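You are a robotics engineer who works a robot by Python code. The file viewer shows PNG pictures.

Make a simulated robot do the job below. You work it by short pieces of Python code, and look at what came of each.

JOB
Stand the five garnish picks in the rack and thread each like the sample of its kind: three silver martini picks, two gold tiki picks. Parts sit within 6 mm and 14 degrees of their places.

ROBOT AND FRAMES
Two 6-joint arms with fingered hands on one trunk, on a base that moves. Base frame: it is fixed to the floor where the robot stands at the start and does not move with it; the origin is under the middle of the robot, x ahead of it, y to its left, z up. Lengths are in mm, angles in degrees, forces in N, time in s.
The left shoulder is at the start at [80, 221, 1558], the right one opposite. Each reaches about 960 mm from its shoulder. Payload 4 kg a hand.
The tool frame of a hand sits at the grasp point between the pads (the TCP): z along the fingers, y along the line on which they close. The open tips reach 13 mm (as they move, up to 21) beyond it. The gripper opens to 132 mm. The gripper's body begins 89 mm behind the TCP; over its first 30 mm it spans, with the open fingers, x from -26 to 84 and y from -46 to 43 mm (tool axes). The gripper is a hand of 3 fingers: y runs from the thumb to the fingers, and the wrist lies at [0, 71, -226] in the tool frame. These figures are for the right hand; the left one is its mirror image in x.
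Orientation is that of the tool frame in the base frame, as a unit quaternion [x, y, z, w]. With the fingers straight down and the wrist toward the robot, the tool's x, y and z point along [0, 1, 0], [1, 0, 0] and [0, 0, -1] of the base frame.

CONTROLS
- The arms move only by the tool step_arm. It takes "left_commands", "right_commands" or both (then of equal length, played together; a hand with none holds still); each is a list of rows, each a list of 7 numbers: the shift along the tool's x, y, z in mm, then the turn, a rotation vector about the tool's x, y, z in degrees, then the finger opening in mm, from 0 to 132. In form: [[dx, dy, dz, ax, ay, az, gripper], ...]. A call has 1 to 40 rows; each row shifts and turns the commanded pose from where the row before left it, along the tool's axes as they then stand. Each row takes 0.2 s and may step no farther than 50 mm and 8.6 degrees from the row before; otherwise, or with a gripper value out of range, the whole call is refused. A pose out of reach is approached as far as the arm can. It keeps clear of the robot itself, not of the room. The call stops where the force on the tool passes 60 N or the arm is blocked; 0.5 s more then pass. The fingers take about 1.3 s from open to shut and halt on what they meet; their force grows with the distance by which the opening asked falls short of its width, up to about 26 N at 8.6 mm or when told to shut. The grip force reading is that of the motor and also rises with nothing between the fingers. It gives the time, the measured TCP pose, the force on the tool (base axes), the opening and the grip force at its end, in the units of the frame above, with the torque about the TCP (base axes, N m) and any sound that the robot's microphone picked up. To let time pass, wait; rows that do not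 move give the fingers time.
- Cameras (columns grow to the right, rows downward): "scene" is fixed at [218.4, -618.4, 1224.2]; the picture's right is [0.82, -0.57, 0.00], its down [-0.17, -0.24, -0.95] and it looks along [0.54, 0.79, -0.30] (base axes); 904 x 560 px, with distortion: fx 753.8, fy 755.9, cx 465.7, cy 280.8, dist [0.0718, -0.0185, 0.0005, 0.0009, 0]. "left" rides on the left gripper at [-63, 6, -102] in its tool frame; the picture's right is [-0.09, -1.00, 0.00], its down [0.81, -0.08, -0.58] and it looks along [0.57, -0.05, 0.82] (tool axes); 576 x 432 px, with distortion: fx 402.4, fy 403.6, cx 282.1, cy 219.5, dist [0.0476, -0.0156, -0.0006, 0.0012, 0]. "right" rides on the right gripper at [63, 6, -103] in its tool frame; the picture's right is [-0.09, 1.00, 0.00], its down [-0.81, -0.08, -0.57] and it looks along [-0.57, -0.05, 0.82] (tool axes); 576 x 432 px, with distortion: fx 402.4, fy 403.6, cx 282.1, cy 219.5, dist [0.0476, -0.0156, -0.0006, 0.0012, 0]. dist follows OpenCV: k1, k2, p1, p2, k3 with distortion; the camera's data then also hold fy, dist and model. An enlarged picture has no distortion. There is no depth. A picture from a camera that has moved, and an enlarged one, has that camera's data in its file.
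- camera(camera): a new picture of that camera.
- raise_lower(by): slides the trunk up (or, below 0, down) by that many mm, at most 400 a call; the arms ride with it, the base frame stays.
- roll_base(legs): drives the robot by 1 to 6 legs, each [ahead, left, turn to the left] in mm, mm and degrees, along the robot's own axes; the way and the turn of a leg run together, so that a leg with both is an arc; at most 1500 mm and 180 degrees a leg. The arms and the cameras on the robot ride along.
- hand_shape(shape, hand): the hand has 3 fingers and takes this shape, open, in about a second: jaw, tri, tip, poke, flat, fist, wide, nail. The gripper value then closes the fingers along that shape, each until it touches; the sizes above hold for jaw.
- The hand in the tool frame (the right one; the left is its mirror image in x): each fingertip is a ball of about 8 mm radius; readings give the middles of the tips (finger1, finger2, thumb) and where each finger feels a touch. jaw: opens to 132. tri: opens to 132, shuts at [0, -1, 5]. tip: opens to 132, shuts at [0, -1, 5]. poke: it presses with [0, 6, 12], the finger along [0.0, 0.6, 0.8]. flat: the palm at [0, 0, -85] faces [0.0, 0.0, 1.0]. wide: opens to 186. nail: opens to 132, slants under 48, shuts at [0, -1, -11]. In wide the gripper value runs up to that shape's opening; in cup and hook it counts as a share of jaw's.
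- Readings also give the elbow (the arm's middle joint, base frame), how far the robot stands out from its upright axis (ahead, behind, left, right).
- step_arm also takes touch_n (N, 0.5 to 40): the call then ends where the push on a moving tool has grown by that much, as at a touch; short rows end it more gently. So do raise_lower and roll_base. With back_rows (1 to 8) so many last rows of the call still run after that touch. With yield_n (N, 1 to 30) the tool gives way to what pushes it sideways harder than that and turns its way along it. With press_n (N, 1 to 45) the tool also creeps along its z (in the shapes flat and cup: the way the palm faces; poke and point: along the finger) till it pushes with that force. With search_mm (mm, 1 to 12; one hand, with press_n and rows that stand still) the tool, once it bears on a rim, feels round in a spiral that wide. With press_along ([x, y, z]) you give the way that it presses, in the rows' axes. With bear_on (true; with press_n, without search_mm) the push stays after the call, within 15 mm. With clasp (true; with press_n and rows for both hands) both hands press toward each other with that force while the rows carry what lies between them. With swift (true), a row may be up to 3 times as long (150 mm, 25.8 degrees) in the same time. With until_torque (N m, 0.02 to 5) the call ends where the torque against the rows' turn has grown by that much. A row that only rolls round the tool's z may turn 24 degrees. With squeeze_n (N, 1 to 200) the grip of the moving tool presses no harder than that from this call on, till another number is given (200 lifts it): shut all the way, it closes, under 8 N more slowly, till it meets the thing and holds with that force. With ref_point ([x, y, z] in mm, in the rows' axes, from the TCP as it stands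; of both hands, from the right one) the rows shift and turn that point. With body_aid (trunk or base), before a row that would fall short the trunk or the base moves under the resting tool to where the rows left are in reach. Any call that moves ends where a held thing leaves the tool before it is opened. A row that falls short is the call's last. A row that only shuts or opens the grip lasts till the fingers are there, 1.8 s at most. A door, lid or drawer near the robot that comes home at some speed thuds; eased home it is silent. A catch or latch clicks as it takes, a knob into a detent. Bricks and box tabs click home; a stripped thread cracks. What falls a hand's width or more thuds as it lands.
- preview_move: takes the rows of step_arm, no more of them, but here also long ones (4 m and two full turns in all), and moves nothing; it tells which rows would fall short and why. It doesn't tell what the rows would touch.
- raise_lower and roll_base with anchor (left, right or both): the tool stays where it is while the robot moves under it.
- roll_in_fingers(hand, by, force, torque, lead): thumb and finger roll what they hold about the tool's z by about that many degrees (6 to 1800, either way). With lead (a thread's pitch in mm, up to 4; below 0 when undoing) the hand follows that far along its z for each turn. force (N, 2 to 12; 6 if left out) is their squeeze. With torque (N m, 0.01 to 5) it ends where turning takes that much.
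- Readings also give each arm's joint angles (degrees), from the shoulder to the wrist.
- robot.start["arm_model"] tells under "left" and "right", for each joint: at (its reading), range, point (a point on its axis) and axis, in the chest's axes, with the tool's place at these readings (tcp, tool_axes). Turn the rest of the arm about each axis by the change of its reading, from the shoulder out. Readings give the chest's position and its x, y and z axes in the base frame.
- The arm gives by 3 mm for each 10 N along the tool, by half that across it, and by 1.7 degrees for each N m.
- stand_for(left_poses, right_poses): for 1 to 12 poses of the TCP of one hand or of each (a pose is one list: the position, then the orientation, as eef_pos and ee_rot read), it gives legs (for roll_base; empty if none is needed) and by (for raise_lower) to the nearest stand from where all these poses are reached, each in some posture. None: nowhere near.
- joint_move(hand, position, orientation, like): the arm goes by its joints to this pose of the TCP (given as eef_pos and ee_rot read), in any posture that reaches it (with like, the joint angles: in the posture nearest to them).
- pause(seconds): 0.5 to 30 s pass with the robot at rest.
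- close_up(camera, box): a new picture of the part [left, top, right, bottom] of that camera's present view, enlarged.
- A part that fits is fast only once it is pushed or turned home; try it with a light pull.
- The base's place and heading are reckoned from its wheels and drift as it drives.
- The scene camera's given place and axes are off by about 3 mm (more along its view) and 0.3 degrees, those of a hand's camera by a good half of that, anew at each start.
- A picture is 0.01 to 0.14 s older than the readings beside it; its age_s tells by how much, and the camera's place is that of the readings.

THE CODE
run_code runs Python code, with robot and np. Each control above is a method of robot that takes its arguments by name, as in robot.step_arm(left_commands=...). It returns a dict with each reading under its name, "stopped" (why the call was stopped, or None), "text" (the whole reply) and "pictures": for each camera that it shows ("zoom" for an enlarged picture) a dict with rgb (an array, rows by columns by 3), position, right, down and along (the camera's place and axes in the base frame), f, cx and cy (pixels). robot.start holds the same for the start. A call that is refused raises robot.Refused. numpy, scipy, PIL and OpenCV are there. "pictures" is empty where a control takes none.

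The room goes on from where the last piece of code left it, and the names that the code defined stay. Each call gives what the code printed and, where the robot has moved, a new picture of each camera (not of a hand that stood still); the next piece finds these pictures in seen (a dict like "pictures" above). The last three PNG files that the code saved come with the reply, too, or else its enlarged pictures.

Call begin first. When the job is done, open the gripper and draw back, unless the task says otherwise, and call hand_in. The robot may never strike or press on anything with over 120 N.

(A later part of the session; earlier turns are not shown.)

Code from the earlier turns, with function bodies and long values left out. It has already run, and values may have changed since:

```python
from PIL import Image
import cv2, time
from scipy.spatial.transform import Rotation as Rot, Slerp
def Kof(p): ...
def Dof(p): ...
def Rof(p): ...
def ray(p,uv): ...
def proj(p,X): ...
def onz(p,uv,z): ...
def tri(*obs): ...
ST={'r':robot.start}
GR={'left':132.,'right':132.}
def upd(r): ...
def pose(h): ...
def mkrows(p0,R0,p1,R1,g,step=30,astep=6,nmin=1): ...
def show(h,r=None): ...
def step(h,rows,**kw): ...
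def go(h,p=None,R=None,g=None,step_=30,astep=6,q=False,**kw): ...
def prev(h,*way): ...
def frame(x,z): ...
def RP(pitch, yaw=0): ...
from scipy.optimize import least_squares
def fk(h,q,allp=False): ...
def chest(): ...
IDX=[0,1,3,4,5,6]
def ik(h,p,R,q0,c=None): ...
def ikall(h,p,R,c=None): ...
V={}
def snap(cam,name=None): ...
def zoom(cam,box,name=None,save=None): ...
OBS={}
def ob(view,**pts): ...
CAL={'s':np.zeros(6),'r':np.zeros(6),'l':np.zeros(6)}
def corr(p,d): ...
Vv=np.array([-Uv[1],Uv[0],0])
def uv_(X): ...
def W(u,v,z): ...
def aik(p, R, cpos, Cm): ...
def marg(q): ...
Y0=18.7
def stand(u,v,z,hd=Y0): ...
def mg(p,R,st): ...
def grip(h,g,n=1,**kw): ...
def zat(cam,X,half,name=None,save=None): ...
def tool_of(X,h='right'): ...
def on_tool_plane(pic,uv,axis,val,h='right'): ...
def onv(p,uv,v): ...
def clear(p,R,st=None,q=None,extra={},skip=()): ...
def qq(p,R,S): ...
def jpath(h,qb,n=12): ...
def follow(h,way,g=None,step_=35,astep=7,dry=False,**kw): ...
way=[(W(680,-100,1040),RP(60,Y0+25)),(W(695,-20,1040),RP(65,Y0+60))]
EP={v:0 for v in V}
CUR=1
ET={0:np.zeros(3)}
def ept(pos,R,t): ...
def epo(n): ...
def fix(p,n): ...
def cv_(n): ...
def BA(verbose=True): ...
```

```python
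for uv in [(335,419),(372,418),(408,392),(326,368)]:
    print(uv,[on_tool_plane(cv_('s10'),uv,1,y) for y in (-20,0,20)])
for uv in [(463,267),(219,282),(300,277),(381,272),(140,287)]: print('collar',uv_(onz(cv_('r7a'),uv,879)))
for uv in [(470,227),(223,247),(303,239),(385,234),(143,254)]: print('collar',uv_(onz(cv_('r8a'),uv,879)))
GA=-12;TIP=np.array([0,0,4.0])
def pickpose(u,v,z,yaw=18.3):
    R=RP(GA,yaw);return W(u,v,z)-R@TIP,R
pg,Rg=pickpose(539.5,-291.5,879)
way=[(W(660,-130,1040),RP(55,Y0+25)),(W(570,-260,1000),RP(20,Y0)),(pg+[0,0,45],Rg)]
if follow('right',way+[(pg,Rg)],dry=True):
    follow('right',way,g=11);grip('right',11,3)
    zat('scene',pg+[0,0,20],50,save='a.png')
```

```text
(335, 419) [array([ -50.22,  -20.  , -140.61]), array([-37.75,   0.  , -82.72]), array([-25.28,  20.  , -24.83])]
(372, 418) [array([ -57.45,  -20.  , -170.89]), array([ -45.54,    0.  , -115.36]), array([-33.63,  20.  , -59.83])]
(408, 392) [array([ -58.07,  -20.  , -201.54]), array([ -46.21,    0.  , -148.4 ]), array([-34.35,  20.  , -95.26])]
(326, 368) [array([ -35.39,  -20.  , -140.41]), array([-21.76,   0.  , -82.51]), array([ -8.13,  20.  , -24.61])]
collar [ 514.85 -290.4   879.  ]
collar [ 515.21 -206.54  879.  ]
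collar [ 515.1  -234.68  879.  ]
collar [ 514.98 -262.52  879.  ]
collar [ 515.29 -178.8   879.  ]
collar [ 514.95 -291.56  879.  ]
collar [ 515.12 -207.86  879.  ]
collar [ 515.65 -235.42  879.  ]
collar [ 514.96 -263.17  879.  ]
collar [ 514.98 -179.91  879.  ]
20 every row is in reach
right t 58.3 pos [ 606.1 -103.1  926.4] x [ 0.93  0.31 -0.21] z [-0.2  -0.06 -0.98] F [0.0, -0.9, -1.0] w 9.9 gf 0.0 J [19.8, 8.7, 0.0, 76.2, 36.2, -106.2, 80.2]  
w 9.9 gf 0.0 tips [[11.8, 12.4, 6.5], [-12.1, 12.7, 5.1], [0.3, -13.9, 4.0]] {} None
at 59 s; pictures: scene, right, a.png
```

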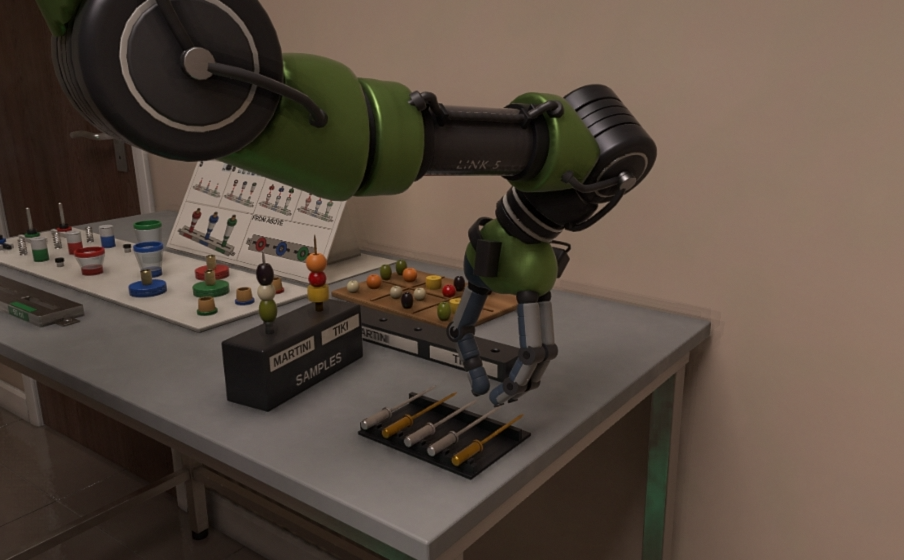

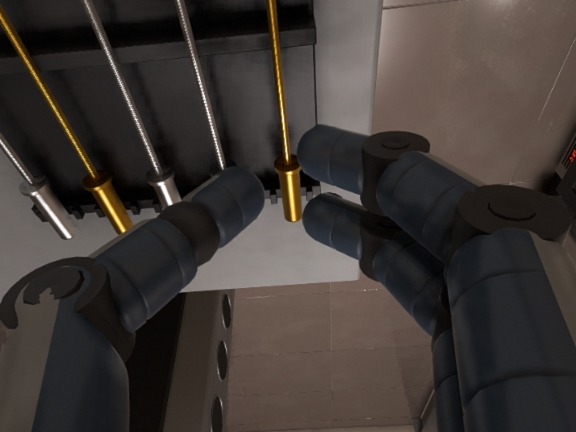

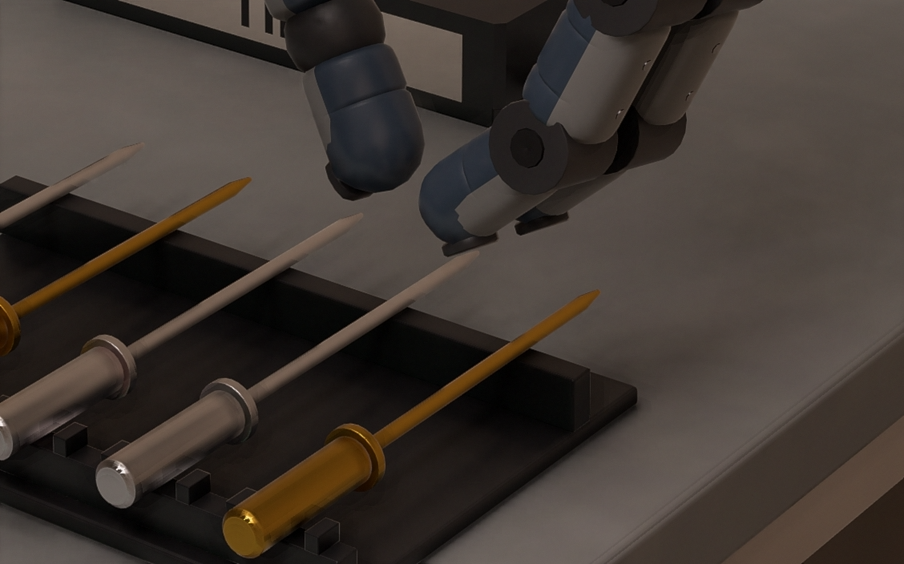

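```python
def fine(h,p,R,tol=.35,n=3,**kw):
    p=np.array(p,float);r=ST['r']
    for i in range(n):
        p0,R0=pose(h);e=np.linalg.norm(p-p0);a=np.degrees(Rot.from_matrix(R0.T@R).magnitude())
        if e<tol and a<.25: break
        r=step(h,mkrows(p0,R0,p,R,GR[h],10,4)+[[0,0,0,0,0,0,GR[h]]],**kw)
        if r['stopped']: print('STOP',r['stopped']);break
    p0,R0=pose(h);print('fine',i,uv_(p0),'err',uv_(p0-p),'ang %.2f'%np.degrees(Rot.from_matrix(R0.T@R).magnitude()),'F',r.get(h+'_mean force',r[h+'_wrist_force']))
    return r
fine('right',pg+[0,0,14],Rg)
r=fine('right',pg,Rg,touch_n=3)
print(r['right_fingertips'])
zat('scene',pg,35,save='a.png');zat('right',pg,30,save='b.png')
```

```text
fine 2 [ 540.73 -291.66  897.6 ] err [ 0.4  -0.16  0.69] ang 0.43 F [0.9, 0.1, 0.0]
fine 2 [ 540.31 -288.56  883.8 ] err [-0.03  2.94  0.89] ang 0.42 F [-1.1, -0.4, -0.2]
[[11.8, 12.4, 6.5], [-12.1, 12.7, 5.1], [0.3, -13.9, 4.0]]
at 64 s; pictures: scene, right, a.png, b.png
```

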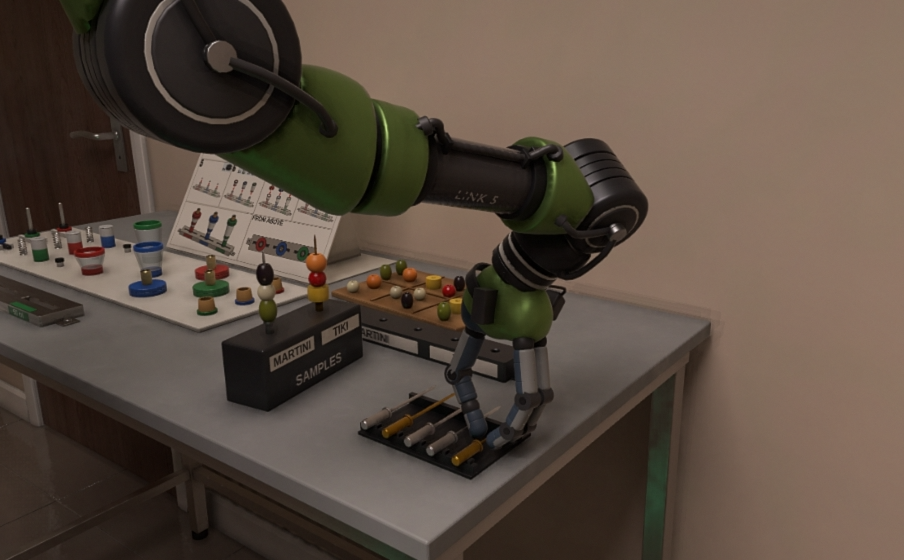

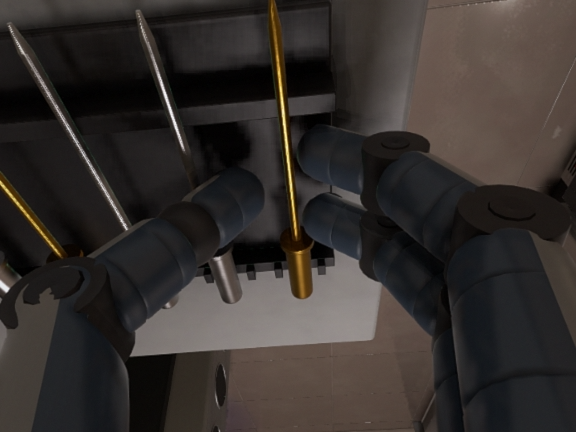

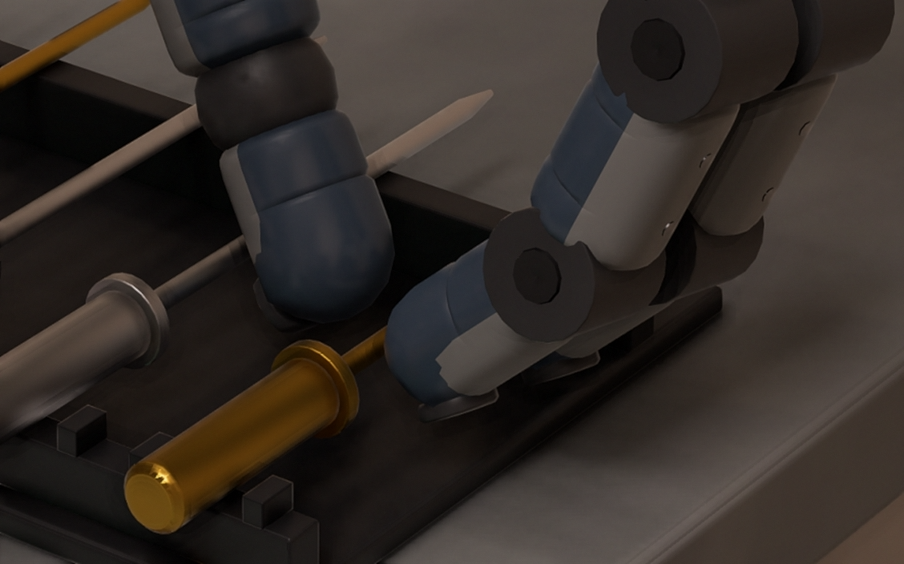

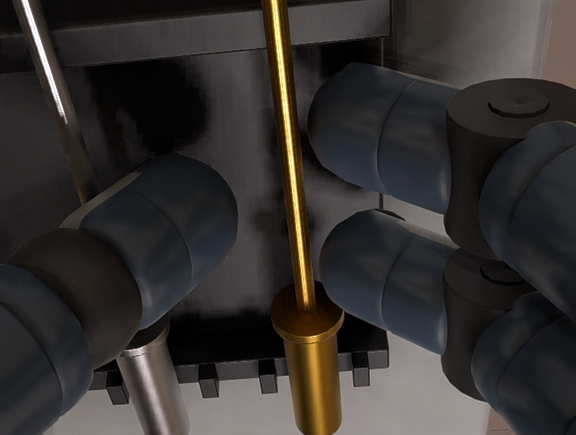

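```python
def err(p,R,h='right'):
    p0,R0=pose(h);print('  err',uv_(p0-p),'rot',uv_(Rot.from_matrix(R0@R.T).as_rotvec(degrees=True)),'F',ST['r'].get(h+'_mean force',ST['r'][h+'_wrist_force']),'chest',ST['r']['chest position'])
def nudge(d,h='right',n=1,hold=2,**kw):
    p0,R0=pose(h);d=R0.T@np.array(d,float)/n
    return step(h,[[*map(float,d),0,0,0,GR[h]]]*n+[[0,0,0,0,0,0,GR[h]]]*hold,**kw)
upd(robot.pause(seconds=1));err(pg,Rg)
nudge([0,0,0]);err(pg,Rg)
for i in range(3):
    nudge(-1.0*Vv);err(pg,Rg)
```

```text
err [-0.18  2.79  1.09] rot [-0.26  0.25 -0.22] F [-0.09, 0.14, 0.03] chest [90.4, 20.0, 1581.2]
  err [-0.18  2.79  1.09] rot [-0.28  0.14 -0.22] F [0.17, 0.08, -0.06] chest [90.4, 20.0, 1581.2]
  err [-0.73  2.12  1.69] rot [-0.28  0.14 -0.22] F [0.06, 0.16, 0.37] chest [90.4, 20.0, 1581.2]
  err [-1.38 -1.67  1.59] rot [-0.28  0.14 -0.22] F [0.01, 0.33, 0.32] chest [90.4, 19.9, 1581.2]
  err [-2.03 -0.49  1.29] rot [-0.28  0.14 -0.22] F [-0.22, -0.08, 0.22] chest [90.4, 19.9, 1581.2]
at 68 s; pictures: scene, right
```

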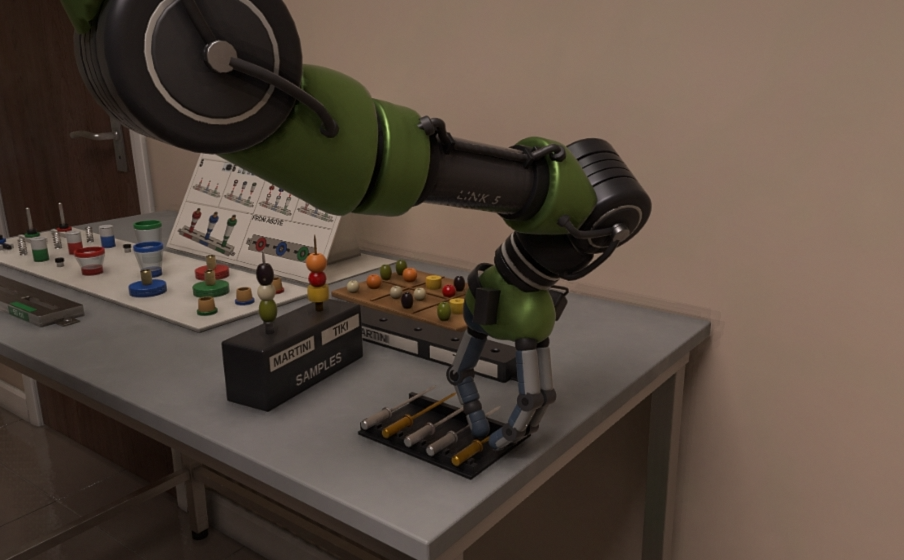

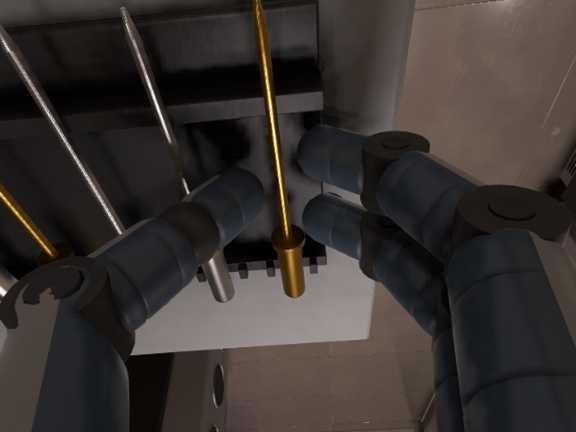

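```python
nudge([0,0,16],n=2)
def gray(p): return cv2.cvtColor(p['rgb'],cv2.COLOR_RGB2GRAY).astype(np.float32)
def track(a,b,box):
    x0,y0,x1,y1=box;t=gray(a)[y0:y1,x0:x1];res=cv2.matchTemplate(gray(b),t,cv2.TM_CCOEFF_NORMED);_,mx,_,(x,y)=cv2.minMaxLoc(res)
    def sp(l,c_,r): return .5*(l-r)/(l-2*c_+r)
    return np.array([x+sp(*res[y,x-1:x+2])-x0,y+sp(*res[y-1:y+2,x])-y0])
ref=snap('right');pr=pose('right')[0];cum=np.zeros(3)
X0=W(566,-292,879);c0=proj(fix(ref,'r'),X0);box=[int(c0[0])-40,int(c0[1])-30,int(c0[0])+60,int(c0[1])+25];print(c0)
for d in [(0,1,0),(0,1,0),(0,1,0),(0,-1,0),(0,-1,0),(0,-1,0),(1,0,0),(1,0,0),(-1,0,0),(-1,0,0),(0,.3,0),(0,.3,0),(0,-.6,0)]:
    nudge(W(*d));cum+=d;p=snap('right');s=track(ref,p,box)
    seen_=X0-onz(fix(ref,'r'),c0+s,879)
    print('cmd',cum,'read',uv_(pose('right')[0]-pr),'cam',uv_(p['position']-ref['position']),'seen',uv_(seen_)[:2])
```

```text
[278.88  81.03]
cmd [0. 1. 0.] read [-0.28  0.1   0.5 ] cam [-0.28  0.1   0.5 ] seen [-0.71  0.13]
cmd [0. 2. 0.] read [ 0.19 -0.38  0.5 ] cam [ 0.22 -0.29 -1.  ] seen [0.09 0.85]
cmd [0. 3. 0.] read [-0.79  1.11  1.1 ] cam [-0.57  0.51  0.3 ] seen [-0.01  2.43]
cmd [0. 2. 0.] read [-0.82  0.07  0.9 ] cam [0.89 0.12 0.2 ] seen [0.44 1.02]
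cmd [0. 1. 0.] read [-0.45 -1.01 -0.4 ] cam [-0.52 -2.78 -0.5 ] seen [ 0.1  -0.41]
cmd [0. 0. 0.] read [-0.3  -3.07 -0.3 ] cam [ 0.21 -2.5  -0.2 ] seen [-0.18 -1.12]
cmd [1. 0. 0.] read [-0.57 -1.07  0.1 ] cam [ 1.19 -2.73  0.1 ] seen [ 0.68 -1.24]
cmd [2. 0. 0.] read [ 1.16 -1.24 -0.2 ] cam [ 1.82 -2.1   0.8 ] seen [ 1.38 -0.91]
cmd [1. 0. 0.] read [-0.93 -2.11 -0.1 ] cam [ 0.43 -2.47  0.7 ] seen [ 1.03 -1.04]
cmd [0. 0. 0.] read [ 0.34 -1.17  1.  ] cam [-1.24 -1.8   0.6 ] seen [-0.33 -1.05]
cmd [0.  0.3 0. ] read [ 0.34 -1.17  1.  ] cam [-1.24 -1.8   0.6 ] seen [-0.39 -1.03]
cmd [0.  0.6 0. ] read [ 0.34 -1.17  1.  ] cam [-1.24 -1.8   0.7 ] seen [-0.29 -1.06]
cmd [0. 0. 0.] read [ 0.34 -1.17  1.  ] cam [-1.24 -1.8   0.7 ] seen [-0.32 -1.05]
at 78 s; pictures: scene, right
```

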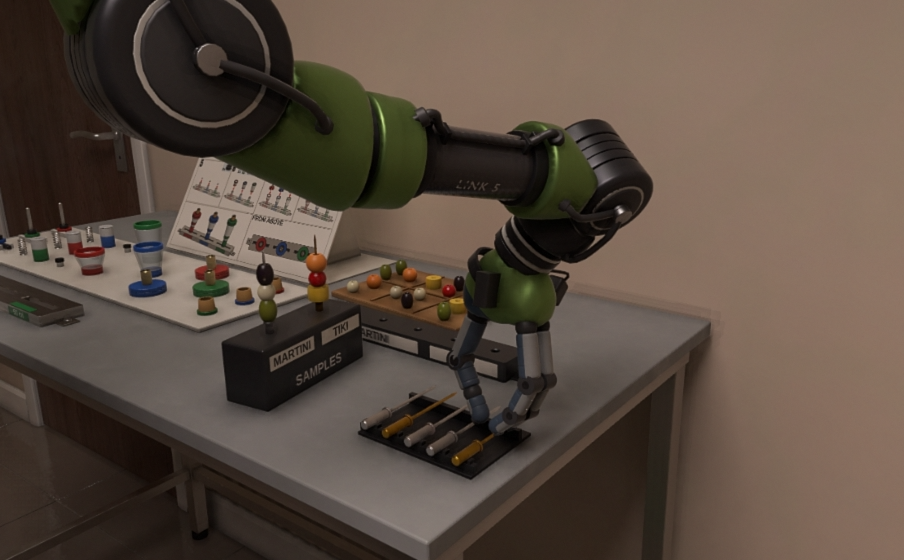

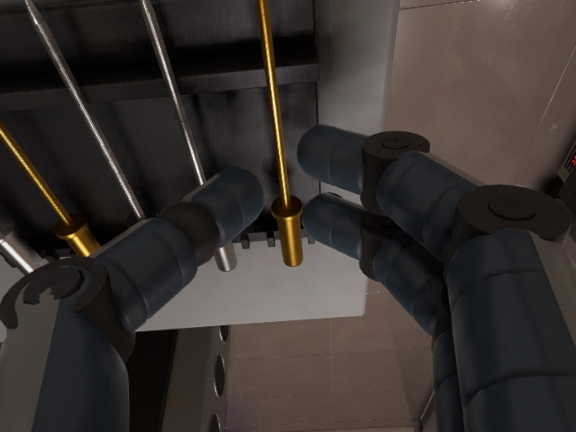

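```python
CMD={};PAIR=[]
def meas(h):
    r=ST['r']; return np.array(r[h+'_eef_pos'],float),Rot.from_quat(r[h+'_ee_rot']).as_matrix()
def sync(h='right'): CMD[h]=meas(h)
sync('right');sync('left')
CMD['right']=(pr+W(-.3,-1.6,.3),CMD['right'][1])
def pose(h='right'): return CMD[h][0].copy(),CMD[h][1].copy()
def step(h,rows,**kw):
    for i in range(0,len(rows),40):
        ch=rows[i:i+40];r=upd(robot.step_arm(**{h+'_commands':ch},**kw));p,R=pose(h);moved=0
        for row in ch:
            p=p+R@np.array(row[:3]);R=R@Rot.from_rotvec(row[3:6],degrees=True).as_matrix();moved+=np.abs(row[:6]).sum()
        pm,Rm=meas(h)
        if r['stopped'] or np.linalg.norm(pm-p)>5 or 'press_n' in kw or 'yield_n' in kw: CMD[h]=(pm,Rm)
        else:
            k=0 if moved<.3 else (.15 if moved<60 else .4)
            CMD[h]=(p+k*(pm-p),Rot.from_rotvec(k*Rot.from_matrix(Rm@R.T).as_rotvec()).as_matrix()@R)
        if h=='right' and 'right' in r['pictures'] and moved>.3:
            q=r['pictures']['right'];PAIR.append((Rm.T@(q['position']-pm),Rm.T@Rof(q)))
        if r['stopped']: break
    GR[h]=rows[-1][6]
    return r
def show(h='right',r=None):
    r=r or ST['r']; p,R=pose(h);pm,Rm=meas(h)
    print('t',r['clock'],'uvz',uv_(p),'read-',uv_(pm-p),'%.1fdeg'%np.degrees(Rot.from_matrix(Rm@R.T).magnitude()),'F',r.get(h+'_mean force',r[h+'_wrist_force']),'w',r[h+'_gripper_width'],'gf',r[h+'_grasp_force'],'J',np.round(np.array(r[h+'_joint angles'])[IDX]),('STOP '+r['stopped']) if r['stopped'] else '',[ (k,v) for k,v in r.items() if 'sound' in k or 'heard' in k])
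def mv(p=None,R=None,g=None,s=30,a=6,hold=0,h='right',q=False,**kw):
    p0,R0=pose(h); p=p0 if p is None else np.array(p,float); R=R0 if R is None else R; g=GR[h] if g is None else g
    r=step(h,mkrows(p0,R0,p,R,g,s,a)+[[0,0,0,0,0,0,float(g)]]*hold,**kw)
    if not q or r['stopped']: show(h)
    return r
for d in (3,-3,3,-3,3,-3,3,-3): mv(pg+[0,0,20+d],Rg,q=True)
show()
def TC():
    return np.mean([a for a,b in PAIR],0),Rot.from_matrix([b for a,b in PAIR]).mean().as_matrix()
print(TC(),np.std([a for a,b in PAIR],0),np.std([Rot.from_matrix(TC()[1].T@b).as_rotvec(degrees=True) for a,b in PAIR],0))
def intool(p):
    q=dict(p);P,R=TC();q['position']=np.array([63,6,-103.])*.6+P*.4;q['right'],q['down'],q['along']=R.T;return corr(q,CAL['r'])
def inbase(p):
    q=intool(p);P,R=pose('right');q['position']=P+R@q['position'];q['right'],q['down'],q['along']=(R@Rof(q)).T;return q
def mark(p,pts,name,scale=1,gam=1):
    im=np.ascontiguousarray((255*(p['rgb']/255.)**gam).astype('uint8'));im=cv2.resize(im,None,fx=scale,fy=scale,interpolation=cv2.INTER_CUBIC)
    for X in pts:
        u=(proj(p,X)+.5)*scale-.5;cv2.drawMarker(im,(int(round(u[0])),int(round(u[1]))),(0,255,255),cv2.MARKER_CROSS,9,1)
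    Image.fromarray(im).save(name)
mv(pg,Rg,s=5,hold=2,touch_n=3)
p=snap('right');mark(intool(p),[[x*np.cos(np.radians(GA)),0,4+x*np.sin(np.radians(GA))] for x in (-58,-24.5,0,24,53.3)]+ST['r']['right_fingertips'],'a.png',2)
```

```text
t 83.0 uvz [ 540.31 -291.63  899.99] read- [-0.12 -0.7   0.41] 0.3deg F [-0.3, 0.3, 0.4] w 9.9 gf 0.0 J [  20.   10.   70.   35. -102.   77.]  []
numpy/_core/fromnumeric.py:3860: RuntimeWarning: Mean of empty slice.
  return _methods._mean(a, axis=axis, dtype=dtype,
numpy/_core/_methods.py:144: RuntimeWarning: invalid value encountered in scalar divide
  ret = ret.dtype.type(ret / rcount)
Traceback (most recent call last):
  File "code36", line 35, in <module>
    print(TC(),np.std([a for a,b in PAIR],0),np.std([Rot.from_matrix(TC()[1].T@b).as_rotvec(degrees=True) for a,b in PAIR],0))
          ~~^^
  File "code36", line 34, in TC
    return np.mean([a for a,b in PAIR],0),Rot.from_matrix([b for a,b in PAIR]).mean().as_matrix()
                                          ~~~~~~~~~~~~~~~^^^^^^^^^^^^^^^^^^^^^
ValueError: Expected `matrix` to have shape (3, 3) or (N, 3, 3), got (0,)
at 83 s; pictures: scene
```

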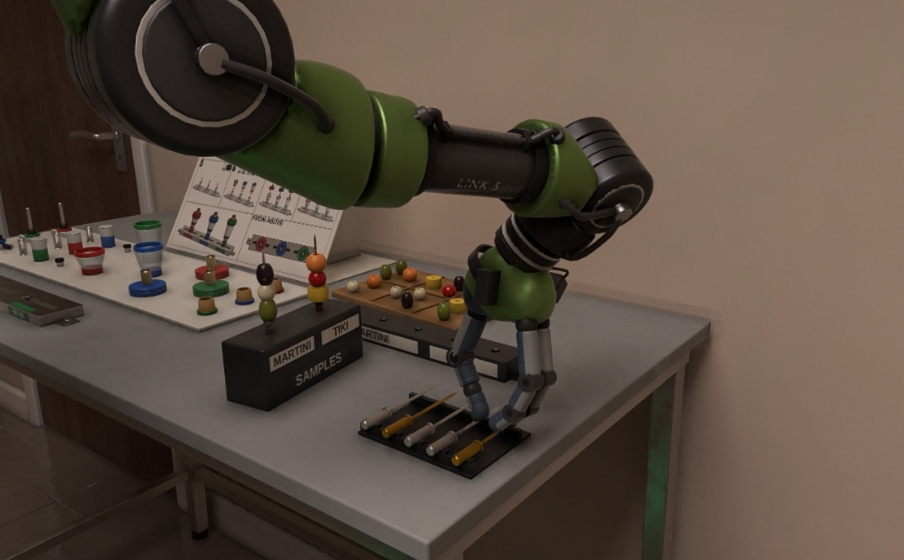

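```python
def snap(cam,name=None):
    p=robot.camera(camera=cam)['pictures'][cam]
    if name: V[name]=p;EP[name]=CUR
    if cam=='right':
        pm,Rm=meas('right');a=Rm.T@(p['position']-pm)
        if not PAIR or np.linalg.norm(a-PAIR[-1][0])>.2: PAIR.append((a,Rm.T@Rof(p)))
    return p
for d in (3,-3,3,-3,3,-3,3,-3,3,-3): mv(pg+[0,0,20+d],Rg,q=True);snap('right')
show()
def TC():
    return np.mean([a for a,b in PAIR],0),Rot.from_matrix([b for a,b in PAIR]).mean().as_matrix()
print(TC(),np.std([a for a,b in PAIR],0),np.std([Rot.from_matrix(TC()[1].T@b).as_rotvec(degrees=True) for a,b in PAIR],0))
def intool(p):
    q=dict(p);P,R=TC();q['position']=np.array([63,6,-103.])*.5+P*.5;q['right'],q['down'],q['along']=R.T;return corr(q,CAL['r'])
def inbase(p):
    q=intool(p);P,R=pose('right');q['position']=P+R@q['position'];q['right'],q['down'],q['along']=(R@Rof(q)).T;return q
def mark(p,pts,name,scale=1,gam=1):
    im=np.ascontiguousarray((255*(p['rgb']/255.)**gam).astype('uint8'));im=cv2.resize(im,None,fx=scale,fy=scale,interpolation=cv2.INTER_CUBIC)
    for X in pts:
        u=(proj(p,X)+.5)*scale-.5;cv2.drawMarker(im,(int(round(u[0])),int(round(u[1]))),(0,255,255),cv2.MARKER_CROSS,9,1)
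    Image.fromarray(im).save(name)
mv(pg,Rg,s=5,hold=2,touch_n=3)
p=snap('right');mark(intool(p),[[x*np.cos(np.radians(GA)),0,4+x*np.sin(np.radians(GA))] for x in (-58,-24.5,0,24,53.3)]+ST['r']['right_fingertips'],'a.png',2)
```

```text
t 89.8 uvz [ 540.34 -291.78  899.87] read- [ 0.04 -1.56 -0.27] 0.3deg F [0.9, -0.5, -0.5] w 9.9 gf 0.1 J [  20.   10.   70.   35. -102.   77.]  []
(array([  62.34,    5.31, -102.88]), array([[-0.09, -0.81, -0.57],
       [ 1.  , -0.08, -0.05],
       [ 0.  , -0.58,  0.82]])) [0.96 0.63 0.56] [0.09 0.1  0.05]
t 91.1 uvz [ 540.45 -291.6   882.97] read- [ 0.66 -0.51  0.33] 0.3deg F [-0.01, 0.32, -0.19] w 9.9 gf 0.0 J [ 19.  11.  66.  35. -99.  76.]  []
at 91 s; pictures: scene, right, a.png
```

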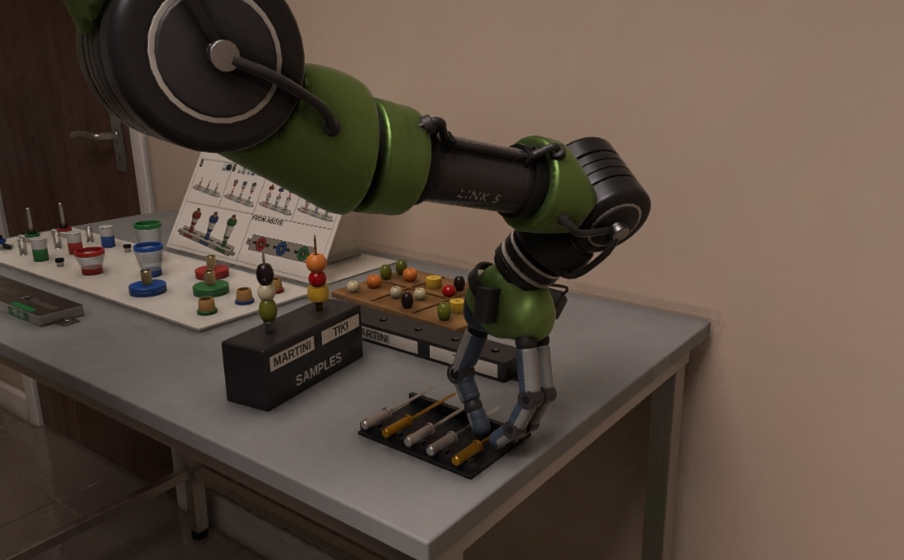

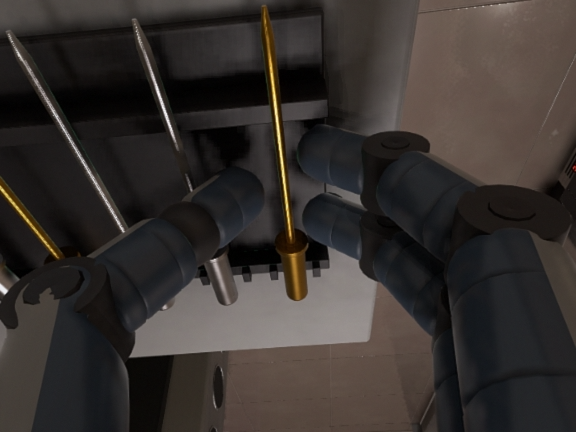

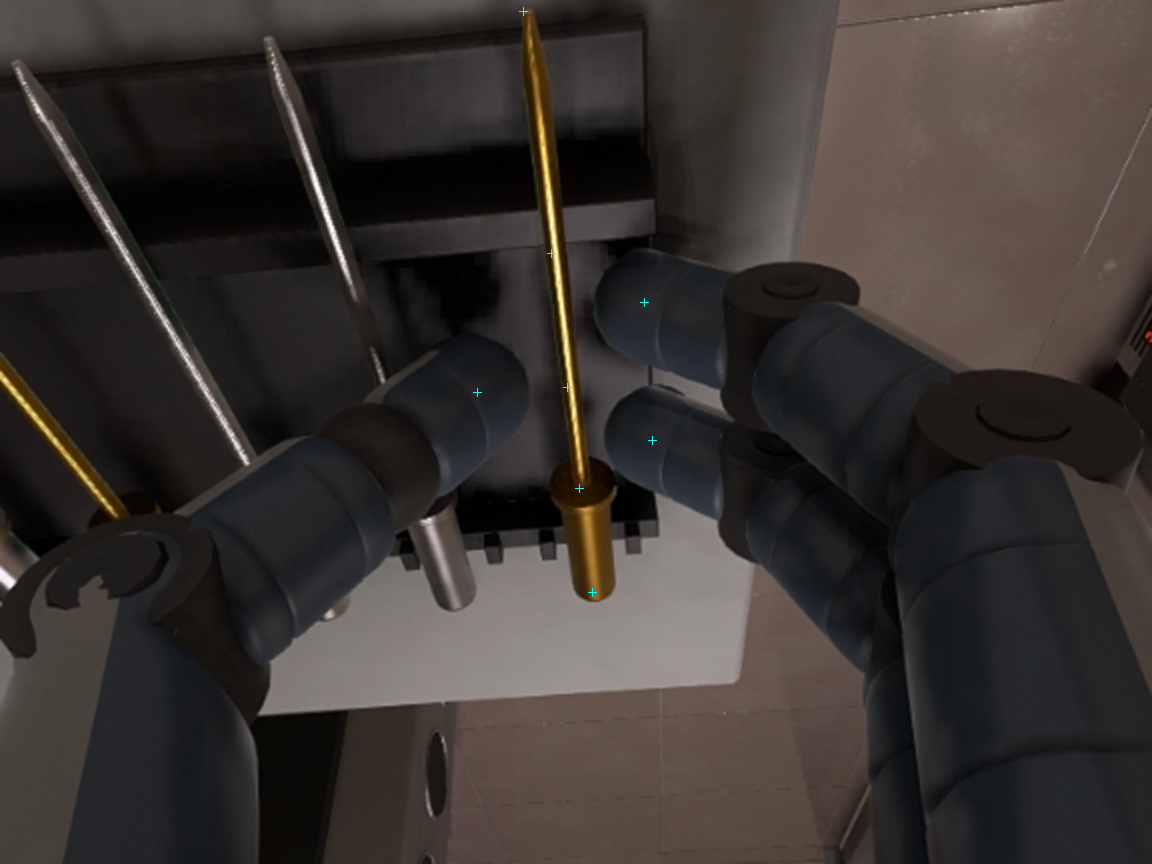

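```python
def expect(off=0): return [[x*np.cos(np.radians(GA)),0,4+x*np.sin(np.radians(GA))] for x in np.array((-58,-24.5,0,24,53.3))-off]
r=grip('right',0,squeeze_n=10);print(r['text'][r['text'].find('right_eef'):][:700])
a=snap('right')
mv(pg+[0,0,30],Rg,s=6,hold=1);print(ST['r']['right_fingertips'])
p=snap('right');mark(intool(p),expect()+ST['r']['right_fingertips'],'a.png',2);zat('scene',pose()[0],50,'sh1',save='b.png')
```

```text
w 0.5 gf 7.4 tips [[12.2, 7.0, 4.8], [-11.8, 4.7, 4.5], [-0.8, -5.9, 1.5]] {'right_touch': [[10.4, 1.1, 4.8], [-8.5, 0.5, 7.3], [0.5, -0.9, 7.0]]} None
right_eef_pos: [606.4, -103.4, 884.8]
right_ee_rot: [0.982, 0.158, -0.101, 0.018]
right_wrist_force: [0.0, 0.0, 3.2]
right_mean force: [0.14, -0.26, 0.84]
right_torque: [-0.03, 0.04, -0.01]
right_gripper_width: 0.5
right_grasp_force: 7.4
right_shape: jaw
right_fingertips: [[12.2, 7.0, 4.8], [-11.8, 4.7, 4.5], [-0.8, -5.9, 1.5]]
right_touch: [[10.4, 1.1, 4.8], [-8.5, 0.5, 7.3], [0.5, -0.9, 7.0]]
right_joint angles: [19.4, 10.7, 0.0, 66.3, 34.8, -99.5, 75.7]
right_elbow: [349.7, -158.2, 1219.8]
right joints allow a turn about the tool's z of: [90.0, -40.0]
trunk travel left (down, up): [-834.0, 6.0]
robot x, y, heading: [89.0, 19.1, 20.0]
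stands out: [556.0, 290.0, 590.0, 427.0]
chest position
t 93.7 uvz [ 540.65 -291.47  913.15] read- [1.8  0.18 1.35] 0.3deg F [0.2, -0.1, 0.1] w 0.1 gf 10.7 J [  19.    9.   74.   36. -104.   79.]  []
[[12.1, 3.0, 3.8], [-11.5, 2.7, 3.9], [0.7, -3.2, 1.5]]
at 94 s; pictures: scene, right, a.png, b.png
```

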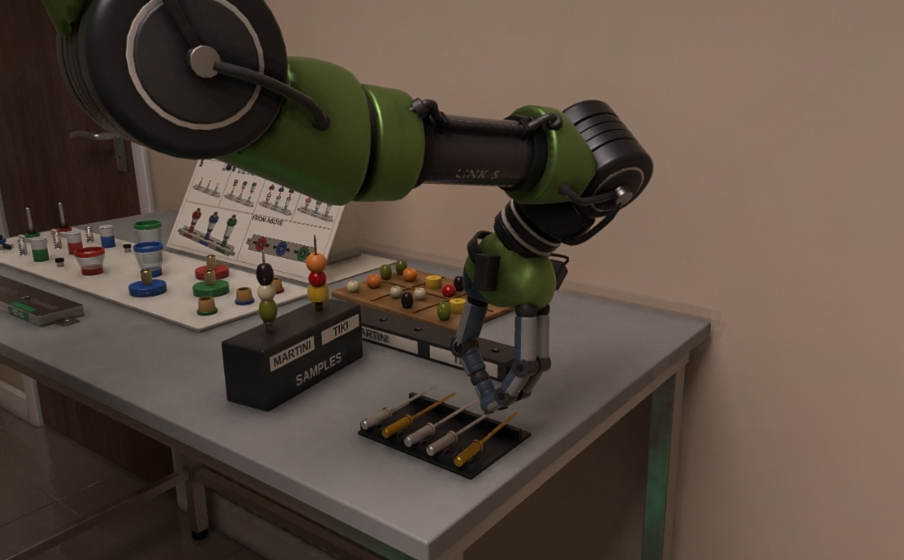

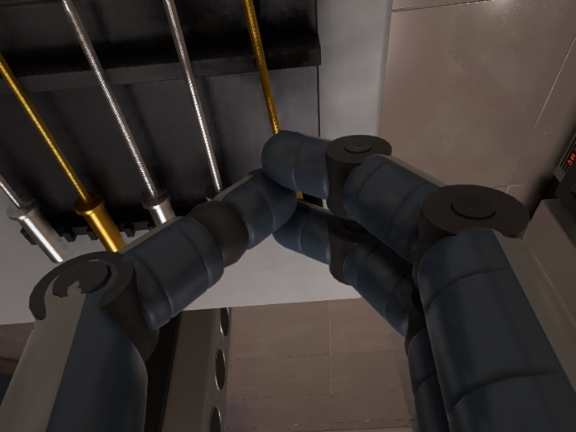

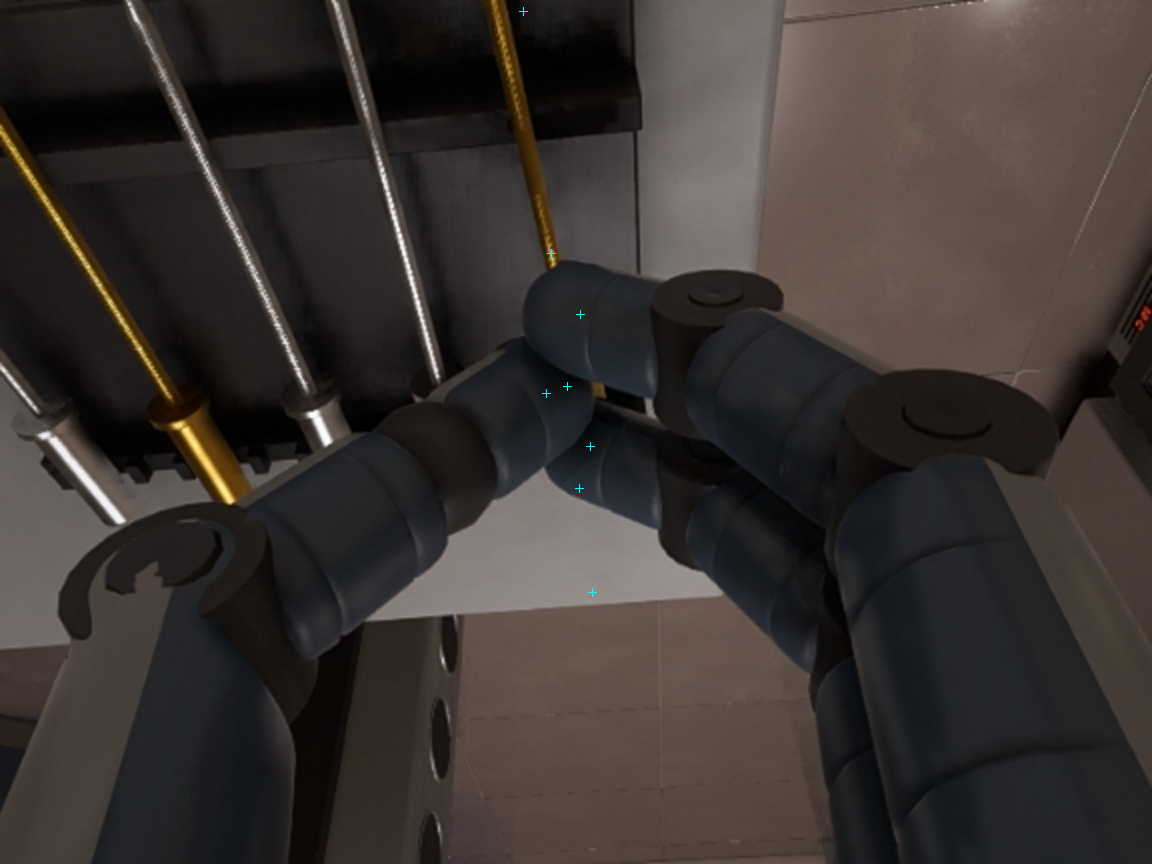

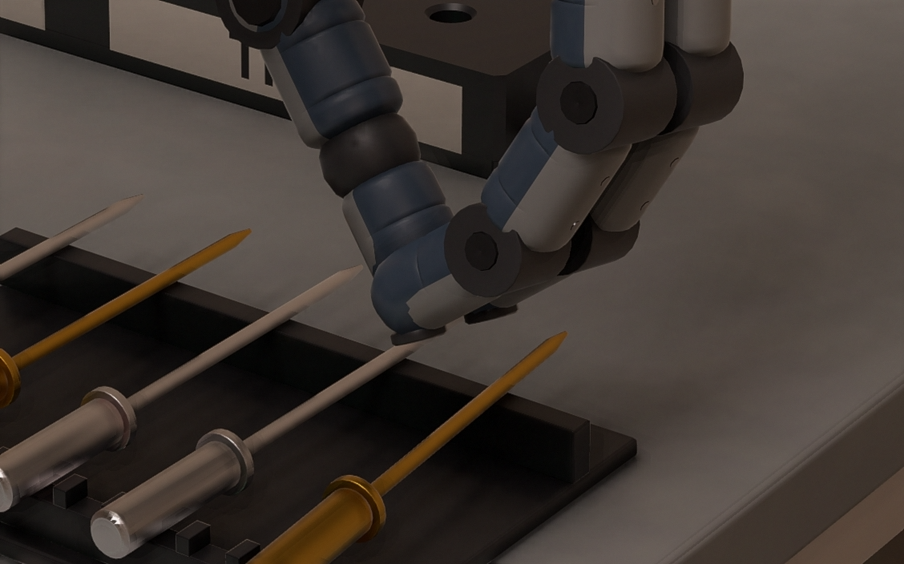

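```python
mark(intool(a),expect(),'a.png',2)
mark(fix(V['sh1'],'s'),[pose()[0]+pose()[1]@t for t in ST['r']['right_fingertips']],'b.png')
grip('right',60);zoom('right',[160,0,440,210],'r11','c.png');EP['r11']=CUR
```

```text
w 59.8 gf 0.1 tips [[12.3, 37.9, 4.6], [-12.6, 38.3, 4.8], [-0.4, -39.6, 3.6]] {} None
at 95 s; pictures: scene, right, a.png, b.png, c.png
```

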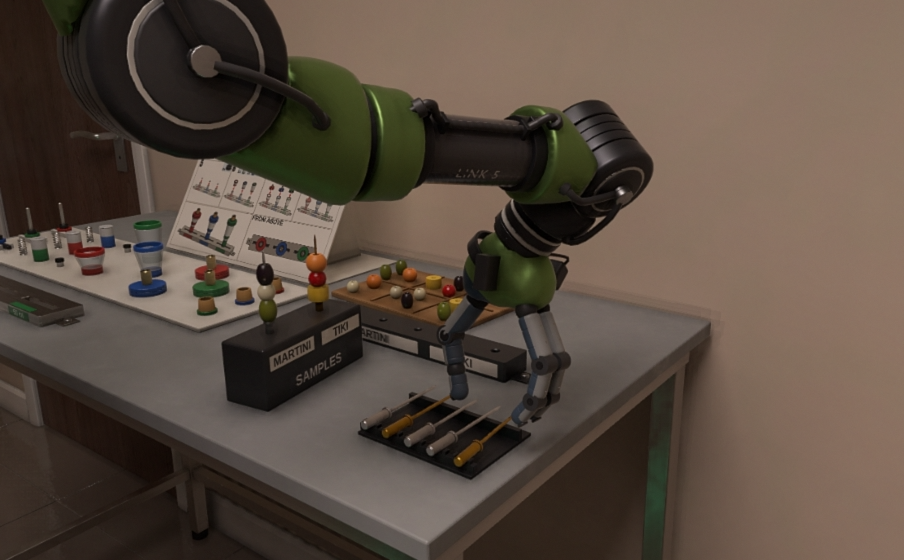

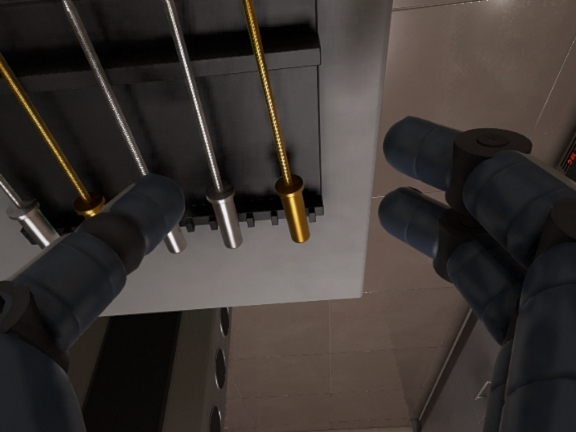

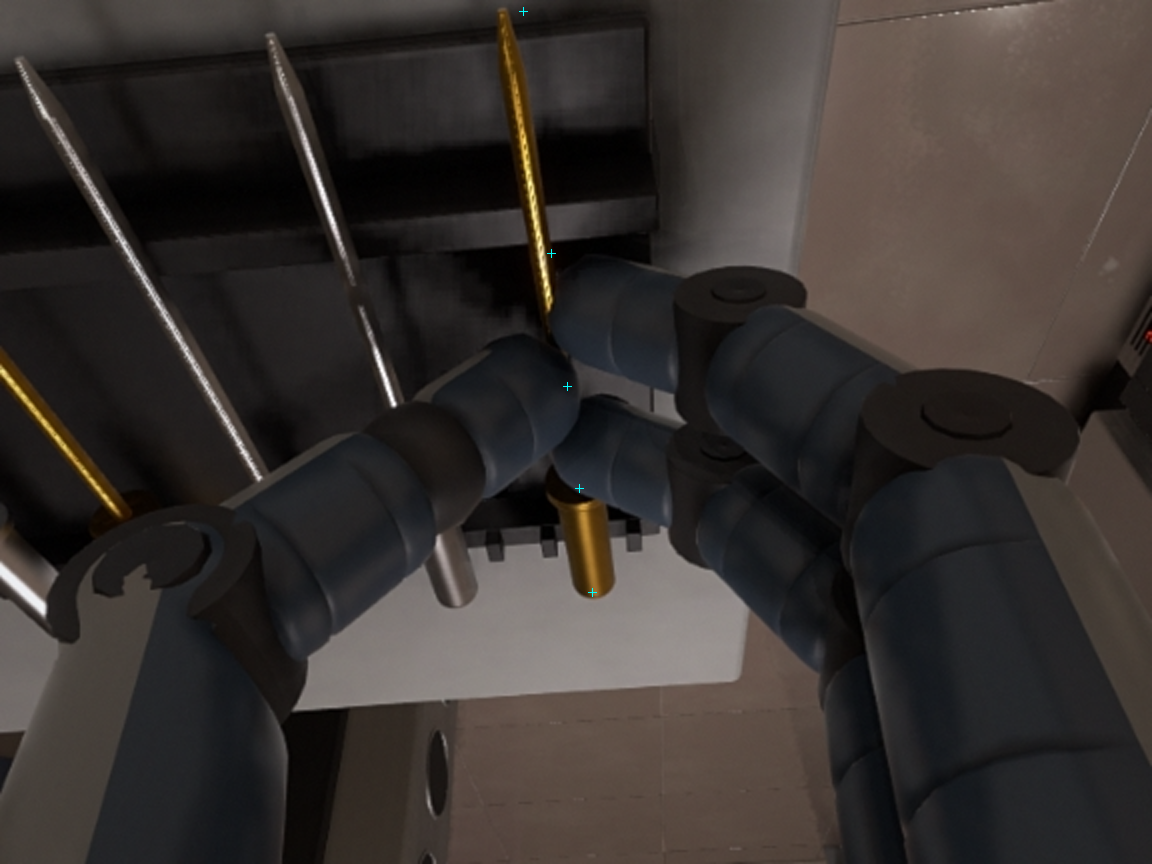

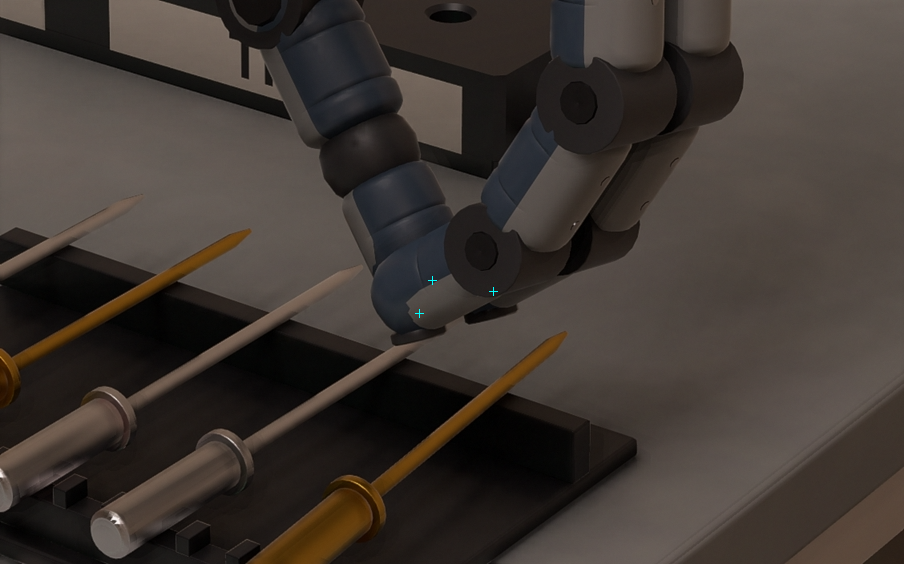

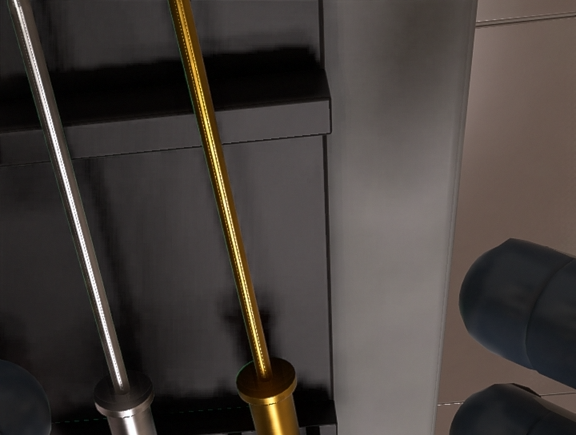

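```python
pb=inbase(V['r11']);ZP=876.8
A_=uv_(onz(pb,(266,378),ZP));B_=uv_(onz(pb,(180,0),ZP));print(A_,B_)
d=(B_-A_)/np.linalg.norm(B_-A_);yaw=Y0+np.degrees(np.arctan2(d[1],d[0]));G_=A_+d*23.5;print(yaw,G_)
GA=-8
pg,Rg=pickpose(G_[0],G_[1],ZP,yaw)
mv(pg+[0,0,20],Rg,g=12,hold=5);mv(pg,Rg,s=4,hold=2,touch_n=2.5);print(ST['r']['right_fingertips'])
p=snap('right','r12');mark(intool(p),expect(-1)+ST['r']['right_fingertips'],'a.png',2);zat('scene',pose()[0]-[0,0,4],25,'sh2',save='b.png')
```

```text
[ 513.91 -292.18  876.8 ] [ 584.07 -286.32  876.8 ]
23.4738354170034 [ 537.33 -290.23  876.8 ]
t 96.4 uvz [ 538.01 -290.06  900.95] read- [0.74 0.65 1.05] 0.1deg F [0.05, 0.06, 0.01] w 12.5 gf 0.1 J [  19.    8.   74.   34. -103.   72.]  []
t 98.2 uvz [ 537.77 -289.9   880.95] read- [-0.65  1.57  1.05] 0.1deg F [0.0, 0.11, 0.14] w 12.5 gf 0.0 J [  19.    8.   69.   34. -100.   70.]  []
[[12.4, 14.6, 5.1], [-12.0, 14.3, 5.5], [-0.4, -15.5, 4.1]]
at 98 s; pictures: scene, right, a.png, b.png
```

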